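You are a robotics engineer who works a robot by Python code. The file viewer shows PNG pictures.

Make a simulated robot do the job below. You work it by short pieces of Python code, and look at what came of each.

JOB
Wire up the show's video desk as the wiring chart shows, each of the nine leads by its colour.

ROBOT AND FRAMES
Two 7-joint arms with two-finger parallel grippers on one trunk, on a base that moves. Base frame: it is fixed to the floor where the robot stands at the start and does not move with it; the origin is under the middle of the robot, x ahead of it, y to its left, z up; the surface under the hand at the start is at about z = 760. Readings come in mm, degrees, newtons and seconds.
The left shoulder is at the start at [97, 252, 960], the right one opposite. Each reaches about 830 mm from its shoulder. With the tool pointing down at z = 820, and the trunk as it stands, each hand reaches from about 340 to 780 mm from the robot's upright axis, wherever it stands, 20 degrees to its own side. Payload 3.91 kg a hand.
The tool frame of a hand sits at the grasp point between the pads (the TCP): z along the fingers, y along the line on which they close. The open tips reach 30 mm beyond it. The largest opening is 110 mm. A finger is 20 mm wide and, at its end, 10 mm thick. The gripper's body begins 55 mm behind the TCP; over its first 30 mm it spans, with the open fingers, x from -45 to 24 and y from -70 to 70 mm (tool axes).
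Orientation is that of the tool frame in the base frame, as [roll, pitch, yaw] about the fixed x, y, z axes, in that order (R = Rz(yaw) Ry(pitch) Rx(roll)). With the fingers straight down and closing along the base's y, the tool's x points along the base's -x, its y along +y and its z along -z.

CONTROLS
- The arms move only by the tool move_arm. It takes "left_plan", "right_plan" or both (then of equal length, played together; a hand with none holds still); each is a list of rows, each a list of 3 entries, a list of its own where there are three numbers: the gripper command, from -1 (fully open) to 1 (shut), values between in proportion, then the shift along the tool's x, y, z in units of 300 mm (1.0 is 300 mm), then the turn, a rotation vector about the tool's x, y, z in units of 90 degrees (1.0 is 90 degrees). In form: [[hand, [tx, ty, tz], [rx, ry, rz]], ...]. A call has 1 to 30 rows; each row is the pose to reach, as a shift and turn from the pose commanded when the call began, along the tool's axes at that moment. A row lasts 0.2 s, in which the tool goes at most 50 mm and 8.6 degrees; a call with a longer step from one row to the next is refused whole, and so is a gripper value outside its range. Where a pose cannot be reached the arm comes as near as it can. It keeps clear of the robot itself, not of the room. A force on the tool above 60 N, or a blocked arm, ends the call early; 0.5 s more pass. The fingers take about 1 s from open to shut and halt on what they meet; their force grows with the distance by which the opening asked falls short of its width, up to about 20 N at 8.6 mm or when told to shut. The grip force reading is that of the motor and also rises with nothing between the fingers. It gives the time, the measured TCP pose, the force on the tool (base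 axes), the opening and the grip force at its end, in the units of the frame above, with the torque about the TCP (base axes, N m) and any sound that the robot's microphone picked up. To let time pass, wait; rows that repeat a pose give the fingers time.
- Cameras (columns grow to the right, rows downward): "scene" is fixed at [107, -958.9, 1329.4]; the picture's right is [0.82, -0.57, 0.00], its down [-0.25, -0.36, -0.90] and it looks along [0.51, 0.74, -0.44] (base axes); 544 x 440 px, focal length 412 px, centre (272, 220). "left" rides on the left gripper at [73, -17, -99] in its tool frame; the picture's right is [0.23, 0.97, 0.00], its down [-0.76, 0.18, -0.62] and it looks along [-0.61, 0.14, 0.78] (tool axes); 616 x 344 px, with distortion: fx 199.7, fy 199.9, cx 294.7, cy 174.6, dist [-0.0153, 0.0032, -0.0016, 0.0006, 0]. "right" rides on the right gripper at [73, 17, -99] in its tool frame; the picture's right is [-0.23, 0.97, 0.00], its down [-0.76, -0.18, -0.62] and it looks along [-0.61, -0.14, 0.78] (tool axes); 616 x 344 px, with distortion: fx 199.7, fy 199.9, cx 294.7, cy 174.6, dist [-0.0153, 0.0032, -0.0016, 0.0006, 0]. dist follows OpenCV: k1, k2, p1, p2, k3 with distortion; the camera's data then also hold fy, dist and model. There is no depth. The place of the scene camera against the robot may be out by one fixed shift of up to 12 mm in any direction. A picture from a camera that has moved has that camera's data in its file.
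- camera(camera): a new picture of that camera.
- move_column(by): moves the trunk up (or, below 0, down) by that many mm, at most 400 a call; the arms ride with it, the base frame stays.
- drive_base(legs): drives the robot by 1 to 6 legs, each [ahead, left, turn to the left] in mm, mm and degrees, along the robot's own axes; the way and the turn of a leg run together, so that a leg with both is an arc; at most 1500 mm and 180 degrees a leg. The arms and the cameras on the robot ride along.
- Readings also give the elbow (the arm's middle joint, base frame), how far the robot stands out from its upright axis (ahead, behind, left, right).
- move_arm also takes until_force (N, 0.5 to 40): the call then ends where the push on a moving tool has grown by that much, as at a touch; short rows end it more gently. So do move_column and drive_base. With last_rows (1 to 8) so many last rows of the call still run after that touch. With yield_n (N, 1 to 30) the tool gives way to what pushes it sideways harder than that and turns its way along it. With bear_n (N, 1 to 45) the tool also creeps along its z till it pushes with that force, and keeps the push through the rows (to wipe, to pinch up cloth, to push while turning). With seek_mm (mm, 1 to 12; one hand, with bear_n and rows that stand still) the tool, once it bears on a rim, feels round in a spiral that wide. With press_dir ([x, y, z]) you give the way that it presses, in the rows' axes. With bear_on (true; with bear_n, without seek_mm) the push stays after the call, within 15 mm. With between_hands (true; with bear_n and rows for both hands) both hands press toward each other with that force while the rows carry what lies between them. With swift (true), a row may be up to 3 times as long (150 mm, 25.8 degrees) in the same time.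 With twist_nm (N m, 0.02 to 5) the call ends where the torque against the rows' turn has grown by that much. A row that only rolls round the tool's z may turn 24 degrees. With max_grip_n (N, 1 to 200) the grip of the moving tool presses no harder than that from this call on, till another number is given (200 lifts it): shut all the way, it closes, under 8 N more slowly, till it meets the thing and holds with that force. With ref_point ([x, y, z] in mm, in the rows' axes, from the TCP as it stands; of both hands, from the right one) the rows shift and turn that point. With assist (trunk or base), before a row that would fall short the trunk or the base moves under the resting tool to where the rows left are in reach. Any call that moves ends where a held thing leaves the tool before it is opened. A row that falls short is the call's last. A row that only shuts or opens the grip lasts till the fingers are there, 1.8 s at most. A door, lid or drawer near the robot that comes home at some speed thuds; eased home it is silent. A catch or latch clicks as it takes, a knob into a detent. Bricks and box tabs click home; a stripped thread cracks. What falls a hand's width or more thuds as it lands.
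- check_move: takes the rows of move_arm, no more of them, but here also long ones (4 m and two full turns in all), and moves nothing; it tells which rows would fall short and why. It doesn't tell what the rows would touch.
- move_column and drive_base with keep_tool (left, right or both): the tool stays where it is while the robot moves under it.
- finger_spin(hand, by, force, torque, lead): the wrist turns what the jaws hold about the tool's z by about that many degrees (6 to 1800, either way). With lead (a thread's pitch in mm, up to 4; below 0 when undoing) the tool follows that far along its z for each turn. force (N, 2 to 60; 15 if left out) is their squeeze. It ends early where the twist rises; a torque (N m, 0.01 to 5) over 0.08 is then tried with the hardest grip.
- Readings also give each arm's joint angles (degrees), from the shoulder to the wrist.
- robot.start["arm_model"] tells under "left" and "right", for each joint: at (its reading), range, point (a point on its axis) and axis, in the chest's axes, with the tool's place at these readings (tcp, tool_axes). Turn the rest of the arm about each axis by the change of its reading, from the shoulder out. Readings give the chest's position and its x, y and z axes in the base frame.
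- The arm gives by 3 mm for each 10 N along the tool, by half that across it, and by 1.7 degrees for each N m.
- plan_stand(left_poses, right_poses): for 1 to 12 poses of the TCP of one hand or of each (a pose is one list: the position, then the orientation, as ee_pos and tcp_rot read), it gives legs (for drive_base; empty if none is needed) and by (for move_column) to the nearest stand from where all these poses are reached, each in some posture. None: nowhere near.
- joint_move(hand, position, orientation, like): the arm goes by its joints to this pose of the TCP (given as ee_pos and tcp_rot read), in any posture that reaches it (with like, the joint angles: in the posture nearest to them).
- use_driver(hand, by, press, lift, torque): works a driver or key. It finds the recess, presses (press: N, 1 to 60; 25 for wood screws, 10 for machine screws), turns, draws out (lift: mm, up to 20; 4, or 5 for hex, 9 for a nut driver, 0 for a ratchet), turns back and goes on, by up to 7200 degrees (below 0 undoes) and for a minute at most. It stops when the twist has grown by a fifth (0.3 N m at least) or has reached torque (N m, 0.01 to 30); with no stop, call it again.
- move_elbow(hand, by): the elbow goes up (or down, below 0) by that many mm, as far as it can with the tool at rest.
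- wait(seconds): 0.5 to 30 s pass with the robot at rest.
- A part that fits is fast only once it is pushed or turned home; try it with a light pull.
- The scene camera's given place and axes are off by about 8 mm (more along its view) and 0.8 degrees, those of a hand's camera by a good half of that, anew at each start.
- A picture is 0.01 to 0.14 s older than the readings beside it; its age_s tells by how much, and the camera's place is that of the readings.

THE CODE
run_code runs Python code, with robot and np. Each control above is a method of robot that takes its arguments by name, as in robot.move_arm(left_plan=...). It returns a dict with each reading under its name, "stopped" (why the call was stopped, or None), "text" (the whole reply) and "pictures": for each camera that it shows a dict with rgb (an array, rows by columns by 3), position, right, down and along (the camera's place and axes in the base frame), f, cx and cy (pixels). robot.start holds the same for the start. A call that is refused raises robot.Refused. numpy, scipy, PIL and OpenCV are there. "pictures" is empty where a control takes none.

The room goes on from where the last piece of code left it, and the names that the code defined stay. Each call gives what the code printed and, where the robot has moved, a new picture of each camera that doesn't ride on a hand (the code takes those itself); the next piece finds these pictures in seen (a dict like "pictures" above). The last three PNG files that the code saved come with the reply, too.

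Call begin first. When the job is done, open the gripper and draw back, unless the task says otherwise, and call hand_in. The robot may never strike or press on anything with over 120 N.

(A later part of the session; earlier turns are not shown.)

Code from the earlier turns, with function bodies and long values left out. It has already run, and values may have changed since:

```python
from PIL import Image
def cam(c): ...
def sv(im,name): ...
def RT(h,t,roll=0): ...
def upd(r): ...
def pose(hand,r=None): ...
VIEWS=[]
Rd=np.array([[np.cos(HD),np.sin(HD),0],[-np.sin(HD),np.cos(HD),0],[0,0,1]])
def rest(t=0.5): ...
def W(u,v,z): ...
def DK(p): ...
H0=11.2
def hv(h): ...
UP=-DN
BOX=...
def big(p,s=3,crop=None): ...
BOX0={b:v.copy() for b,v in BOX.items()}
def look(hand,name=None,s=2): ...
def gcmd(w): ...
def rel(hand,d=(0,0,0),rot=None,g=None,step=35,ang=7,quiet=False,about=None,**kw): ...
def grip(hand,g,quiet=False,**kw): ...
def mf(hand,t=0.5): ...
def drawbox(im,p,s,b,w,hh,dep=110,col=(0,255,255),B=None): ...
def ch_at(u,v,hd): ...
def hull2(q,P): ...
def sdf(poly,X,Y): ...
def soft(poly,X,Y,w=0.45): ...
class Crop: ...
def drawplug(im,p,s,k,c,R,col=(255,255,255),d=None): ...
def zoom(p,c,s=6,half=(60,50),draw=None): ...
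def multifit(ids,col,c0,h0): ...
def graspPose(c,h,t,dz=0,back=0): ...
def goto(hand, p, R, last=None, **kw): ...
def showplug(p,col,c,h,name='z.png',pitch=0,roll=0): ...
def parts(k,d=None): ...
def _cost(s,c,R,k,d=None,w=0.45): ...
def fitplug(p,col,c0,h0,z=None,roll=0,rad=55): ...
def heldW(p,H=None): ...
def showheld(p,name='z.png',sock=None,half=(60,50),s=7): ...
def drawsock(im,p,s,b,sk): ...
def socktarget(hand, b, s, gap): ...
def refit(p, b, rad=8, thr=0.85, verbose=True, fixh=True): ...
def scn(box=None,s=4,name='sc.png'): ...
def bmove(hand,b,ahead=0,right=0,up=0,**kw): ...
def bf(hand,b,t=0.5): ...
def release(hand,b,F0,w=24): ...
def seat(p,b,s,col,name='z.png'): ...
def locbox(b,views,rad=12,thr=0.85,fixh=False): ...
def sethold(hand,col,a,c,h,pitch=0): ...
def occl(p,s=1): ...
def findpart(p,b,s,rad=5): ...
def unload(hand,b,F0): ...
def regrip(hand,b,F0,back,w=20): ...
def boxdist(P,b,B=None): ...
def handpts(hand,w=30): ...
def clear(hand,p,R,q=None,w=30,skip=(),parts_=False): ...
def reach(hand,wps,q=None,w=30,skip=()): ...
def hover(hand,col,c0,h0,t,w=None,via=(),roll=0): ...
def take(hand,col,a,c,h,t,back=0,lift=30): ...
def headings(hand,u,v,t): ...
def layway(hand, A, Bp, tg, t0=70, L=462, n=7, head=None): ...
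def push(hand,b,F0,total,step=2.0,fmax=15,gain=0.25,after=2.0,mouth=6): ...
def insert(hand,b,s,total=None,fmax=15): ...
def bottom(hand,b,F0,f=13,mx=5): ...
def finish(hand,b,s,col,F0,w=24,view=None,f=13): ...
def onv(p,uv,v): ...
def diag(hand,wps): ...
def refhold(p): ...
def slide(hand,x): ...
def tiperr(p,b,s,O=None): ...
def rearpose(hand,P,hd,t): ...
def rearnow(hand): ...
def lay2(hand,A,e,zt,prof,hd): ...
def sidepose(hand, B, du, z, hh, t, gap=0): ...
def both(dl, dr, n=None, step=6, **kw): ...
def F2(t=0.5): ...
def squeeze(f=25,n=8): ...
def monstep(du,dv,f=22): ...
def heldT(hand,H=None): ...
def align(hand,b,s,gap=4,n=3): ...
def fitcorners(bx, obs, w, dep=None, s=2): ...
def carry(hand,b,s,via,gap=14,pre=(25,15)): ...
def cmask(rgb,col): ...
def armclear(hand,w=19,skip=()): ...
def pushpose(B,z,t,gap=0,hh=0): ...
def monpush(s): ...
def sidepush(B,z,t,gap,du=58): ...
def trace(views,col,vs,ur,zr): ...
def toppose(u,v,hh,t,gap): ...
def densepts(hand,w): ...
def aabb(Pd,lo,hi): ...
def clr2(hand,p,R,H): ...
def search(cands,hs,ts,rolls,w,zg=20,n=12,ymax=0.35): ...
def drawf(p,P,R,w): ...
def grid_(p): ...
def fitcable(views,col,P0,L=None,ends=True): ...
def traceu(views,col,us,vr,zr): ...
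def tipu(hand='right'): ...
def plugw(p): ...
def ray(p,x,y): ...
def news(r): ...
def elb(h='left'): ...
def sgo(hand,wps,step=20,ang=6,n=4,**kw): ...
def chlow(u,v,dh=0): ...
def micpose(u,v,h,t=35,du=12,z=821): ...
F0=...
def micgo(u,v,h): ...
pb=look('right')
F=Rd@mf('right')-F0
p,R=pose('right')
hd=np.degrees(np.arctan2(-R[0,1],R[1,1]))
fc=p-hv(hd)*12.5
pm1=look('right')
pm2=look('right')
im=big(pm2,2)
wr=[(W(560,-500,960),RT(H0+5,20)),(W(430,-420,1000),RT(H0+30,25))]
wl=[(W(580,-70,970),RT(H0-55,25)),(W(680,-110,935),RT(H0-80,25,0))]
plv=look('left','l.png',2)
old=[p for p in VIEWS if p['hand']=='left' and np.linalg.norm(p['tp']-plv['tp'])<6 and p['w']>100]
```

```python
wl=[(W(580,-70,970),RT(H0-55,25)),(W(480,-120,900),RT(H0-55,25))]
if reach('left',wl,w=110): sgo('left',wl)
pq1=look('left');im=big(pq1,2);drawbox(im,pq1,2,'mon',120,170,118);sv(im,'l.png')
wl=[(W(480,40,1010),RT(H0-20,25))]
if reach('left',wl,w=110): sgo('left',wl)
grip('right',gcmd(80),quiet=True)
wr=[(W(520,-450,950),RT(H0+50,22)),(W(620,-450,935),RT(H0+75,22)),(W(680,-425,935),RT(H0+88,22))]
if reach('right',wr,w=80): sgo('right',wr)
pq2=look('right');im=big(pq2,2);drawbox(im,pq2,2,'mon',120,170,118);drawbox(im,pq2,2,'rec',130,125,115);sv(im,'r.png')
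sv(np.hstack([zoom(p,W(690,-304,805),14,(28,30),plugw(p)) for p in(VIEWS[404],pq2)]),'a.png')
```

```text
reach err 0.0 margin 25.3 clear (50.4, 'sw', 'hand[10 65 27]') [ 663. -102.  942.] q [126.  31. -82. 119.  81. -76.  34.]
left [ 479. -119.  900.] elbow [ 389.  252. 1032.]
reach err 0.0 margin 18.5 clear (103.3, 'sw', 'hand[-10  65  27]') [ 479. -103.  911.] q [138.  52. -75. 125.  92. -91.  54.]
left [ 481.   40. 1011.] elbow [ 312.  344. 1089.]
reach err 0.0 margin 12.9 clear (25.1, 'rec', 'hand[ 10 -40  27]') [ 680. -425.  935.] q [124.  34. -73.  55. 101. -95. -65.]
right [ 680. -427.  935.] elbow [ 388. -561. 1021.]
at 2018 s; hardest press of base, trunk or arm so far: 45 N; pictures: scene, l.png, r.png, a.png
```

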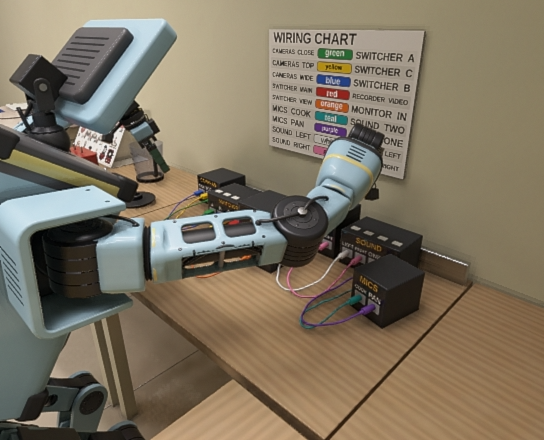

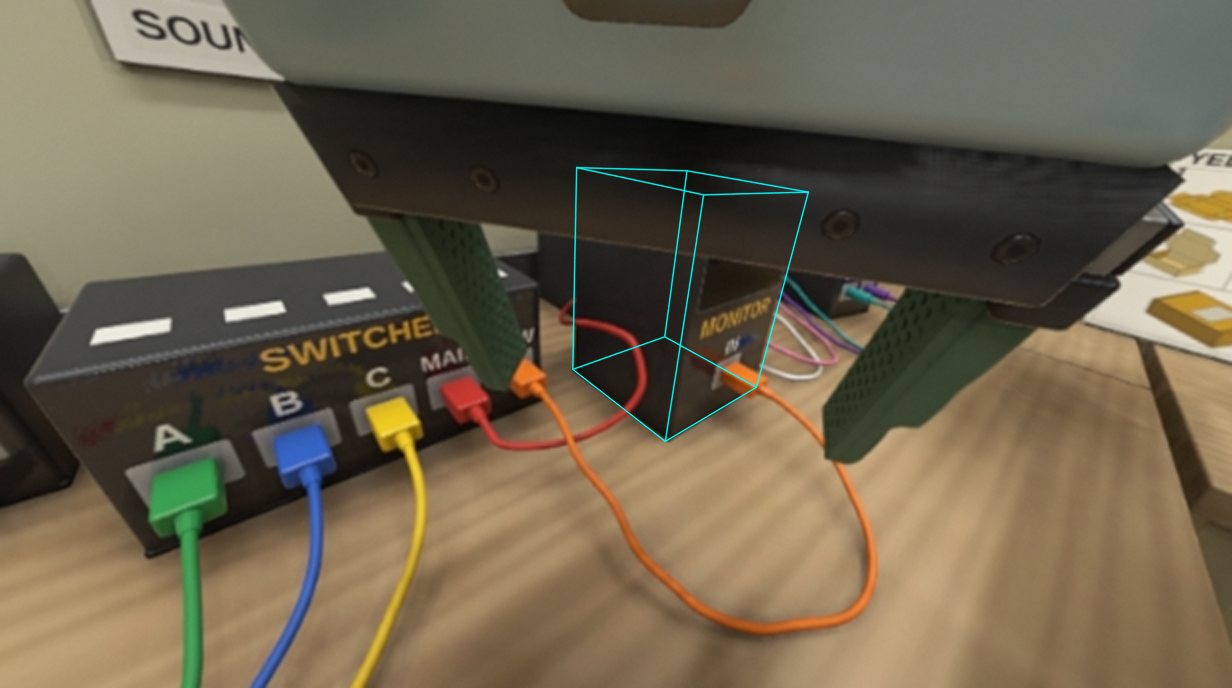

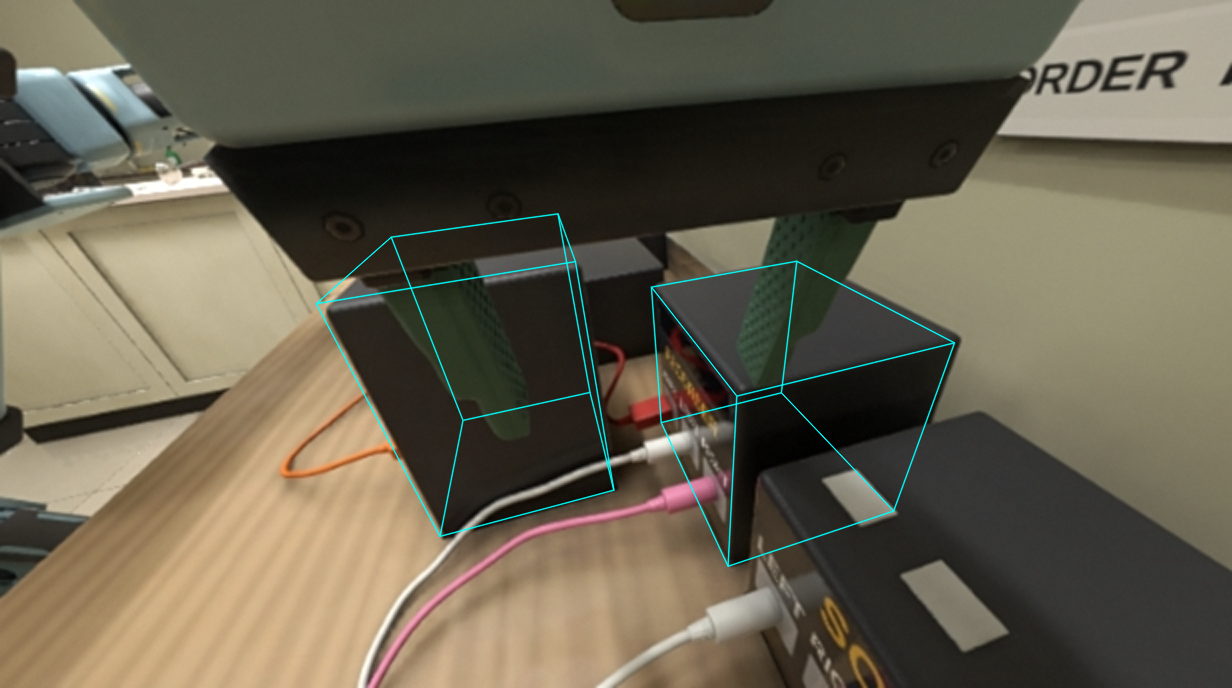

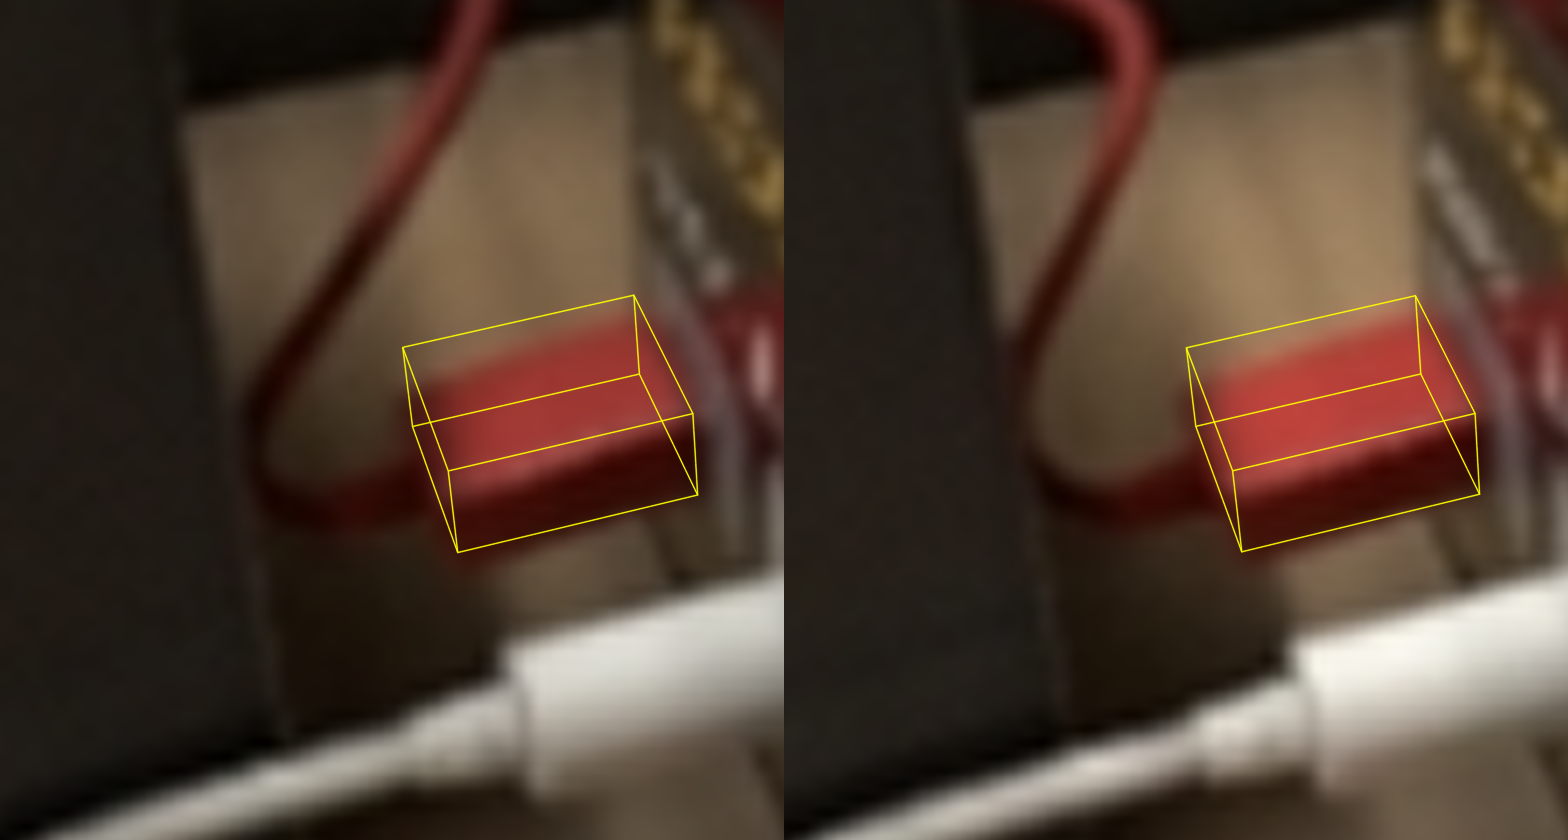

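```python
wr=[(W(620,-450,940),RT(H0+75,22)),(W(500,-450,960),RT(H0+40,25))]
if reach('right',wr,w=80): sgo('right',wr)
grip('right',-1,quiet=True)
pf1=look('right','r.png',2)
wl=[(W(600,60,940),RT(H0+0,15))]
if reach('left',wl,w=110): sgo('left',wl)
pf2=look('left','l.png',2)
wl=[(W(470,40,1010),RT(H0-20,25))]
if reach('left',wl,w=110): sgo('left',wl)
wr=[(W(480,-480,1000),RT(H0+20,25))]
if reach('right',wr,w=110): sgo('right',wr)
r=upd(robot.move_column(by=130));print(elb('left'),elb('right'),r['stopped'],'leant' in r['text'],DK(pose('left')[0]).round(),DK(pose('right')[0]).round())
r=upd(robot.drive_base(legs=[[-120,0,0]]));news(r)
ps=scn((170,150,490,370),4)
```

```text
reach err 0.0 margin 16.1 clear (29.4, 'rec', 'hand[-10 -50  27]') [ 665. -432.  936.] q [119.  70. -65. 120.  95. -84.  10.]
right [ 500. -449.  960.] elbow [ 238. -706. 1012.]
reach err 0.0 margin 22.5 clear (59.1, 'sw', 'hand[-10 -55  27]') [600.  60. 940.] q [133.  41. -86.  97.  85. -90.  56.]
left [600.  60. 941.] elbow [ 362.  294. 1070.]
reach err 0.0 margin 17.0 clear (77.0, 'sw', 'hand[-10 -55  27]') [584.  58. 950.] q [140.  53. -77. 127.  92. -90.  55.]
left [ 471.   40. 1010.] elbow [ 306.  348. 1091.]
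reach err 0.0 margin 20.9 clear (98.3, 'mon', 'hand[-10  65  27]') [ 493. -459.  973.] q [119.  72. -55. 123.  92. -94.  30.]
right [ 478. -481.  998.] elbow [ 222. -713. 1030.]
[ 319.  318. 1150.] [ 233. -692. 1118.] None False [ 472.   40. 1139.] [ 478. -480. 1127.]
['left_elbow: [136.8, 355.8, 1152.9]', 'right_elbow: [248.4, -654.9, 1119.7]', 'robot x, y, heading: [-76.3, -167.4, 11.6]', 'hardest press of base, trunk or arm so far: 45 N', 'stops so far: 1']
at 2033 s; hardest press of base, trunk or arm so far: 45 N; pictures: scene, r.png, l.png, sc.png
```

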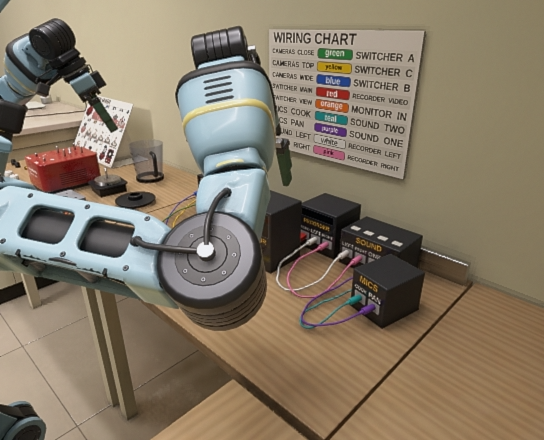

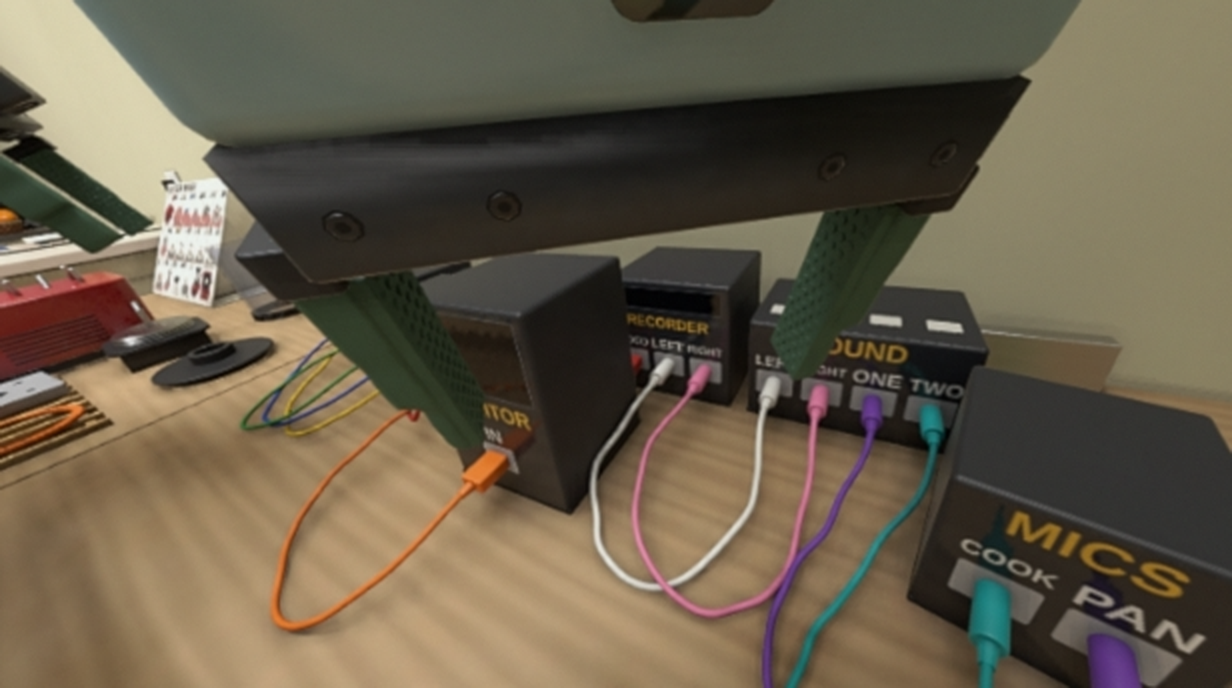

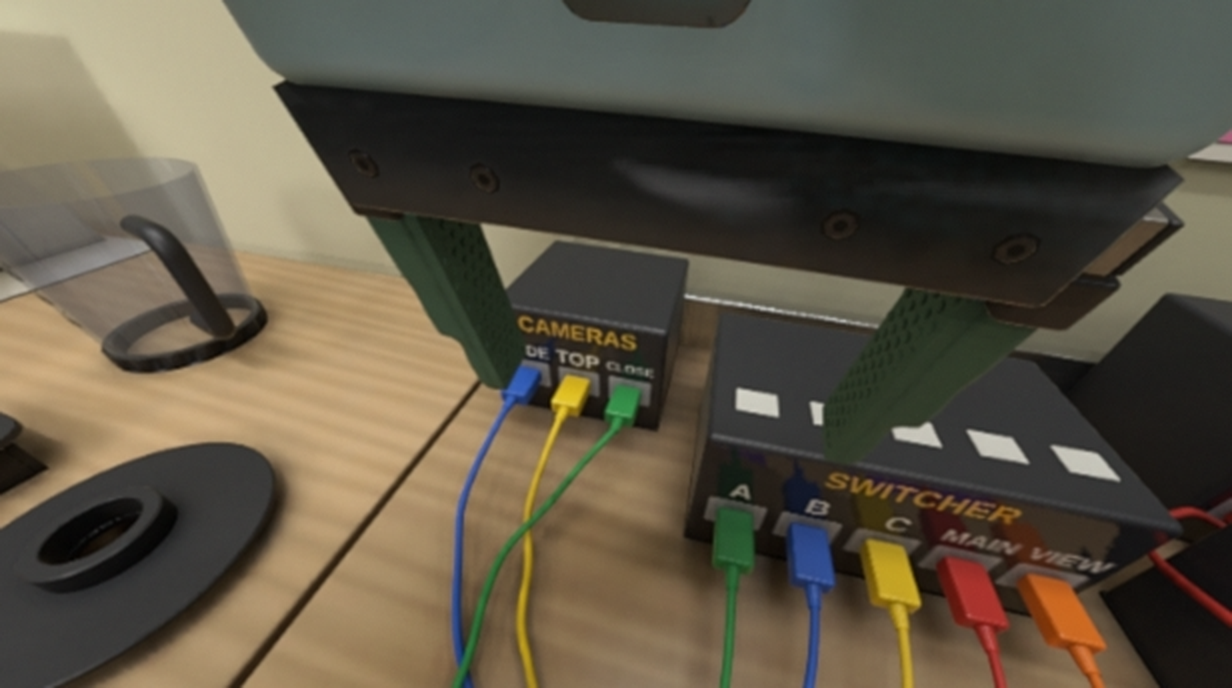

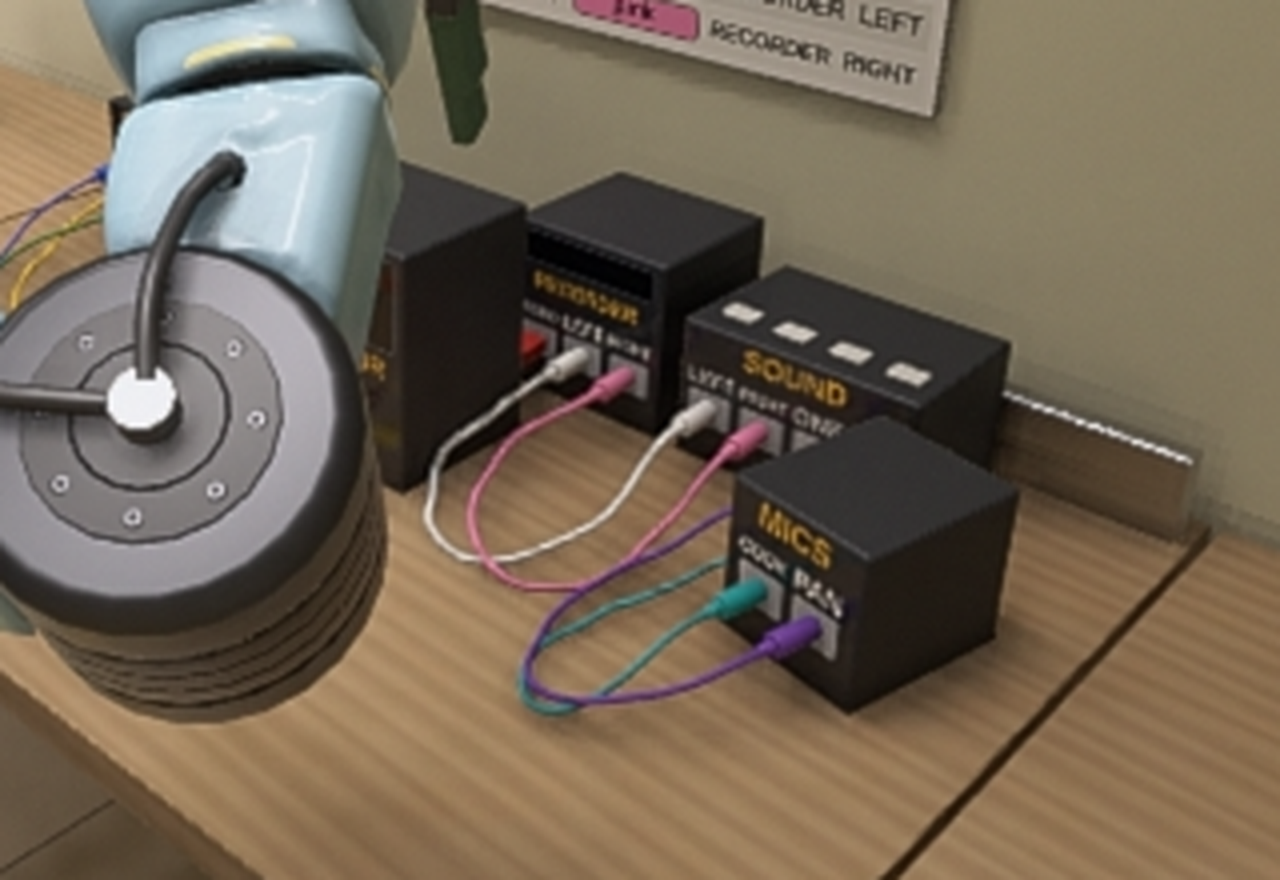

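```python
wr=[(W(340,-260,1130),RT(H0+45,25))]
if reach('right',wr,w=110): sgo('right',wr)
ps=cam('scene');st=robot.start['pictures']['scene']
bx=(180,155,440,345);s=5
def crop(p): return np.array(Image.fromarray(p['rgb']).crop(bx).resize(((bx[2]-bx[0])*s,(bx[3]-bx[1])*s),Image.LANCZOS))
g=lambda im:(255*(im/255.)**0.6).astype(np.uint8)
sv(g(crop(st)),'a.png');sv(g(crop(ps)),'b.png')
```

```text
reach err 0.0 margin 12.5 clear (231.2, 'mon', 'hand[-10 -65  27]') [ 344. -300. 1130.] q [118.  41. -66. 121.  91. -91.  36.]
right [ 339. -258. 1133.] elbow [ 238. -575. 1141.]
at 2037 s; hardest press of base, trunk or arm so far: 45 N; pictures: scene, a.png, b.png
```

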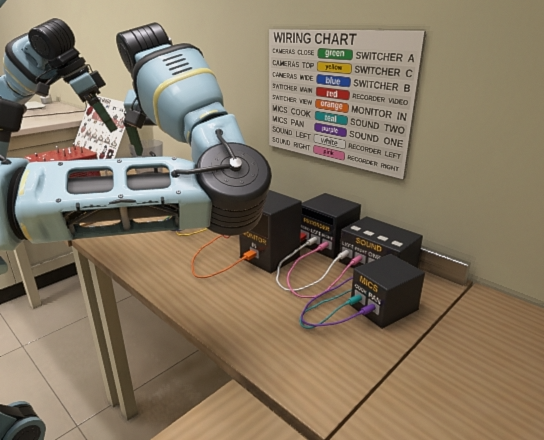

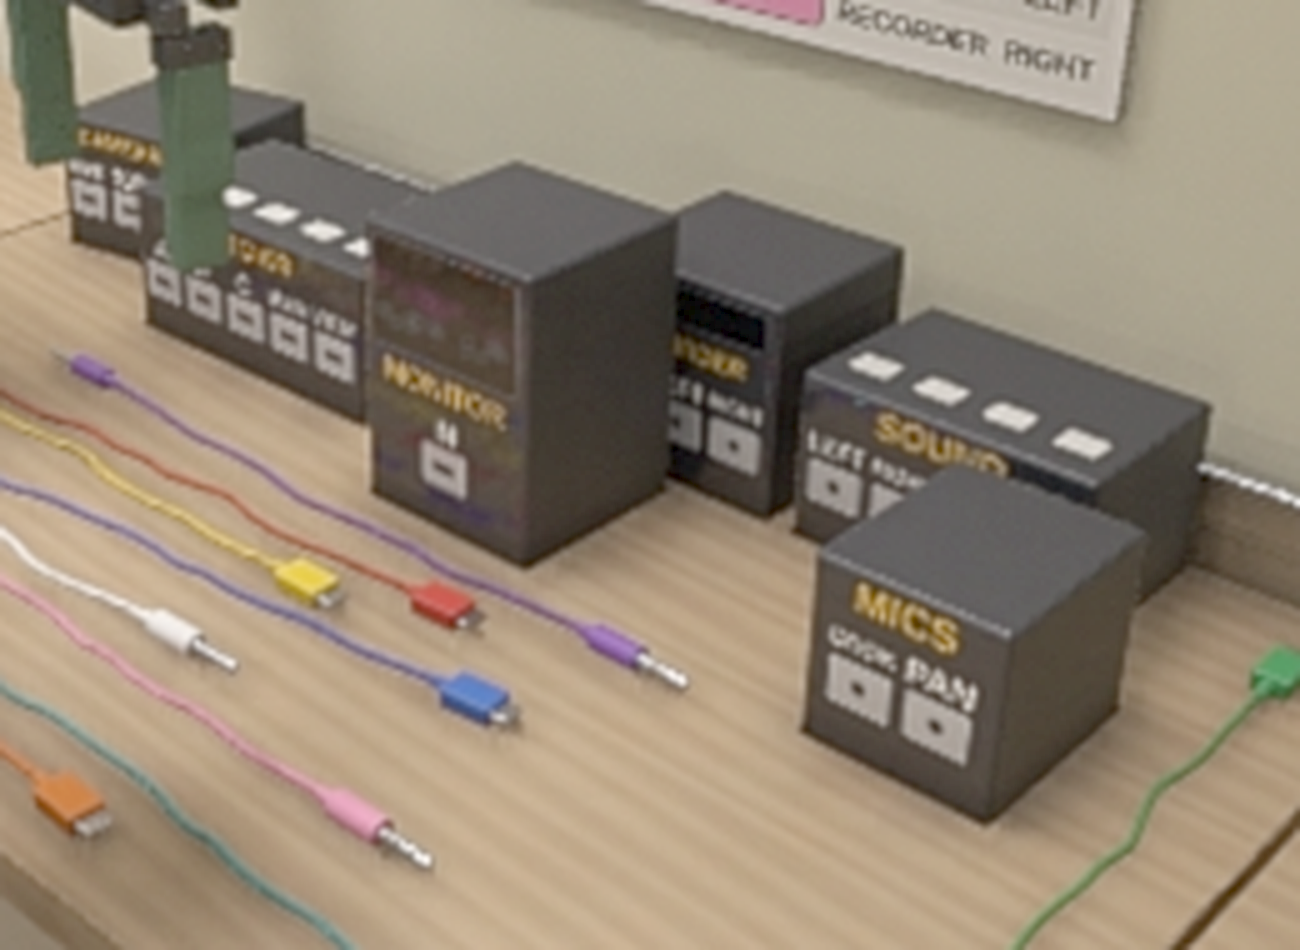

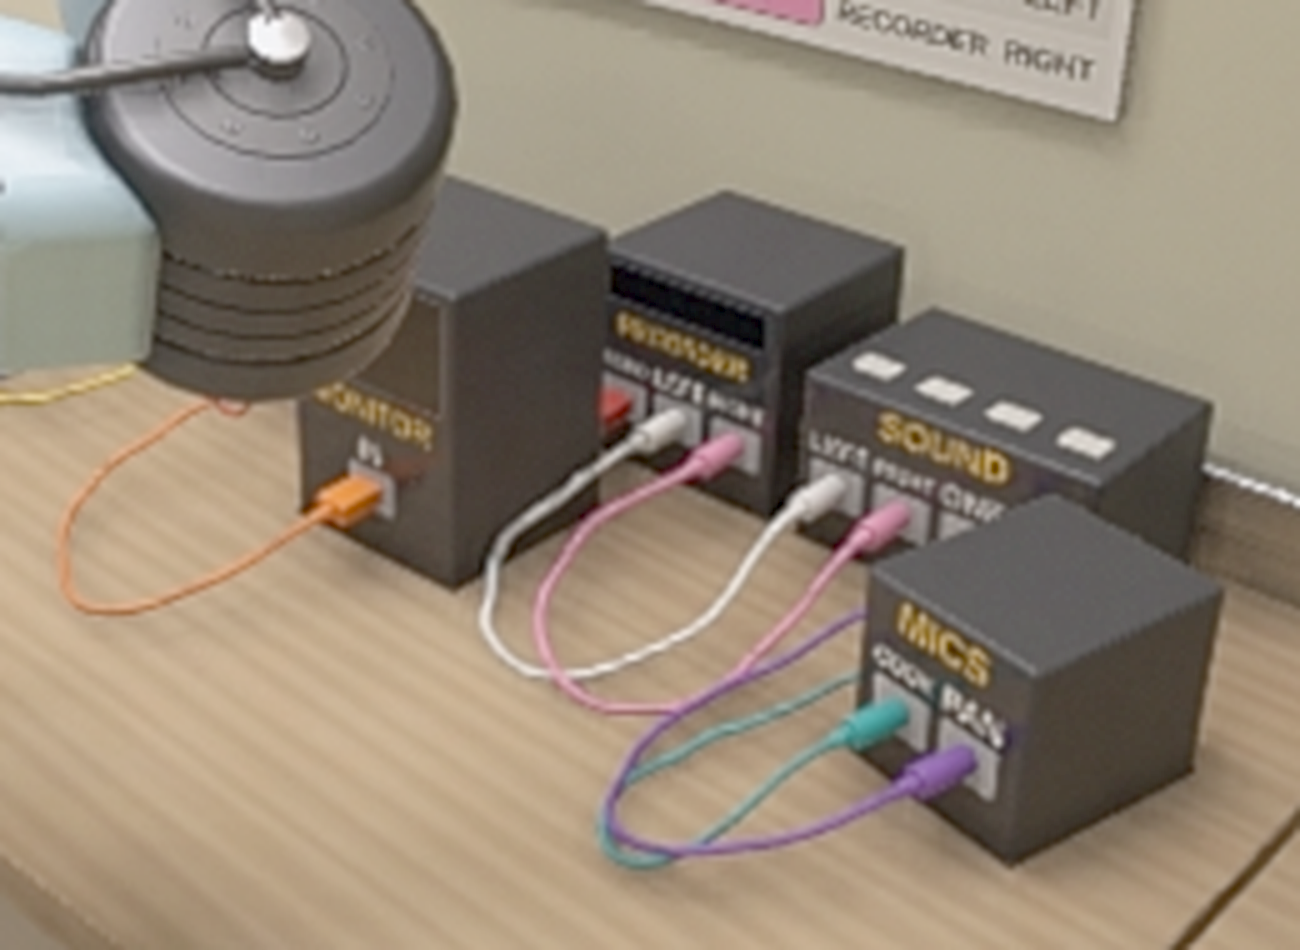

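```python
def gp(x,y,z):
    o,d=ray(ps,bx[0]+x/s-0.5,bx[1]+y/s-0.5);return DK(o+d*(z-o[2])/d[2])[:2]
for nm,a,b,z in(('mon FR bottom',(526,567),(455,591),762.5),('mon FL bottom',(370,492),(300,514),762.5),('mon BR top',(680,216),(608,233),932.5),('mon FR top',(527,280),(454,297),932.5),
  ('mic FR bottom',(986,823),(1012,866),762.5),('mic BR bottom',(1121,709),(1195,769),762.5),('mic FL top',(822,549),(872,569),862.5),('mic BR top',(1146,533),(1224,590),862.5)):
    d=gp(*b,z)-gp(*a,z);print(nm,d.round(1),round(float(np.linalg.norm(d)),1))
for b in BOX:
    c=lambda B:np.r_[B[:2],0]+hv(B[2])*57.5
    print(b,'centre off %.1f face off %.1f turn %.1f'%(np.linalg.norm(c(BOX[b])-c(BOX0[b])),np.linalg.norm(BOX[b][:2]-BOX0[b][:2]),BOX[b][2]-BOX0[b][2]))
r=rest(3);print(r['left_width'],r['right_width'],r.get('heard'))
scn((262,22,432,184),6)
```

```text
mon FR bottom [-41.1  10.3] 42.4
mon FL bottom [-41.9   9.8] 43.0
mon BR top [-41.3  11.6] 42.9
mon FR top [-37.   11.1] 38.6
mic FR bottom [-16.2 -22.1] 27.4
mic BR bottom [-17.3 -44.7] 47.9
mic FL top [  1.7 -24.2] 24.2
mic BR top [-18.8 -44.6] 48.4
cam centre off 20.9 face off 22.9 turn -10.0
sw centre off 1.0 face off 0.9 turn -0.1
mon centre off 44.4 face off 44.4 turn 0.0
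rec centre off 2.0 face off 1.6 turn 0.4
snd centre off 1.1 face off 1.8 turn 0.7
mic centre off 35.4 face off 23.1 turn -12.5
109.8 110.3 None
at 2040 s; hardest press of base, trunk or arm so far: 45 N; pictures: scene, sc.png
```

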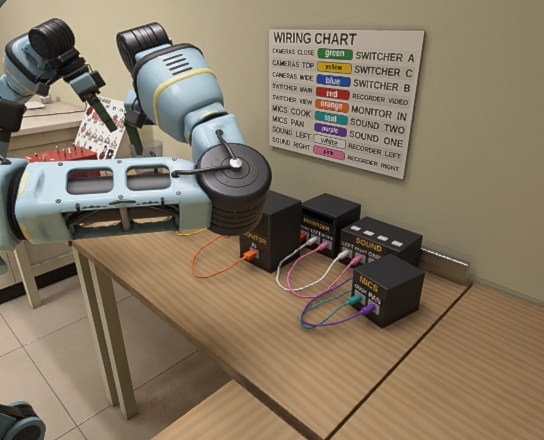

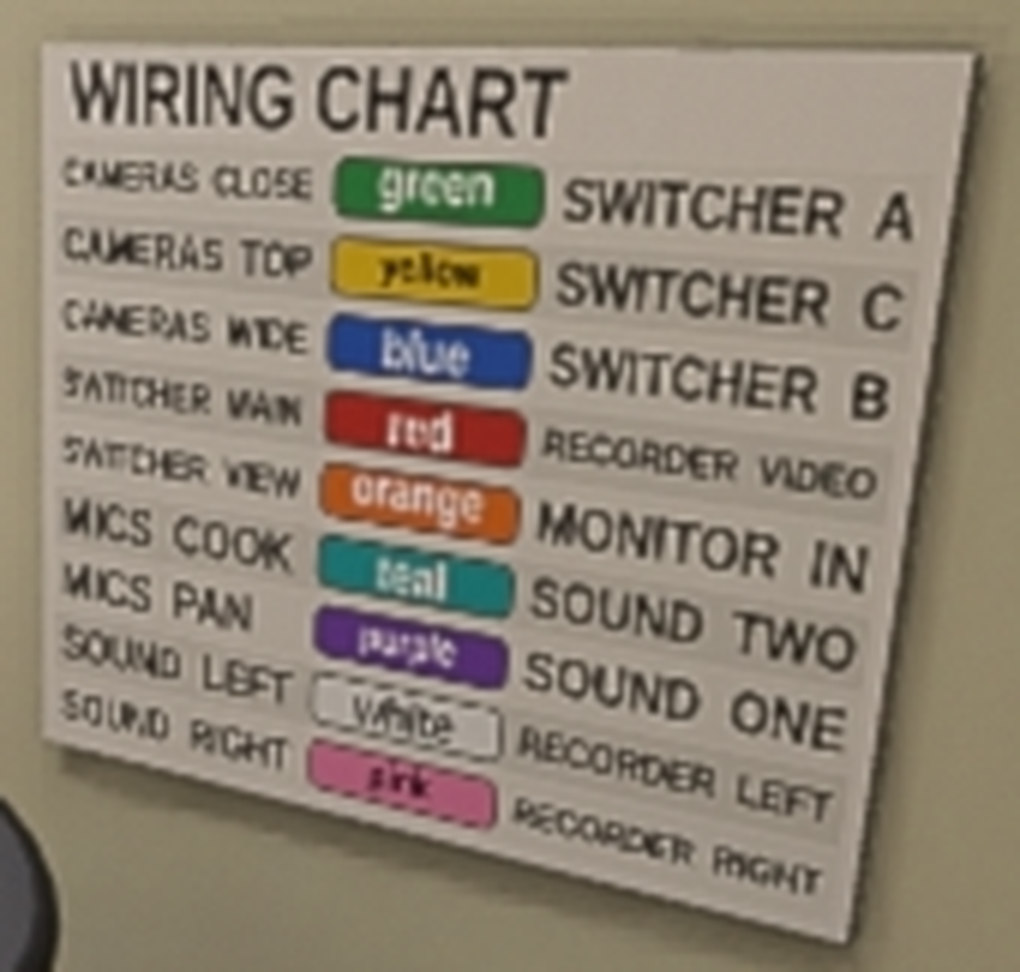

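Request:
hand_in()

```text
Handed in.
```

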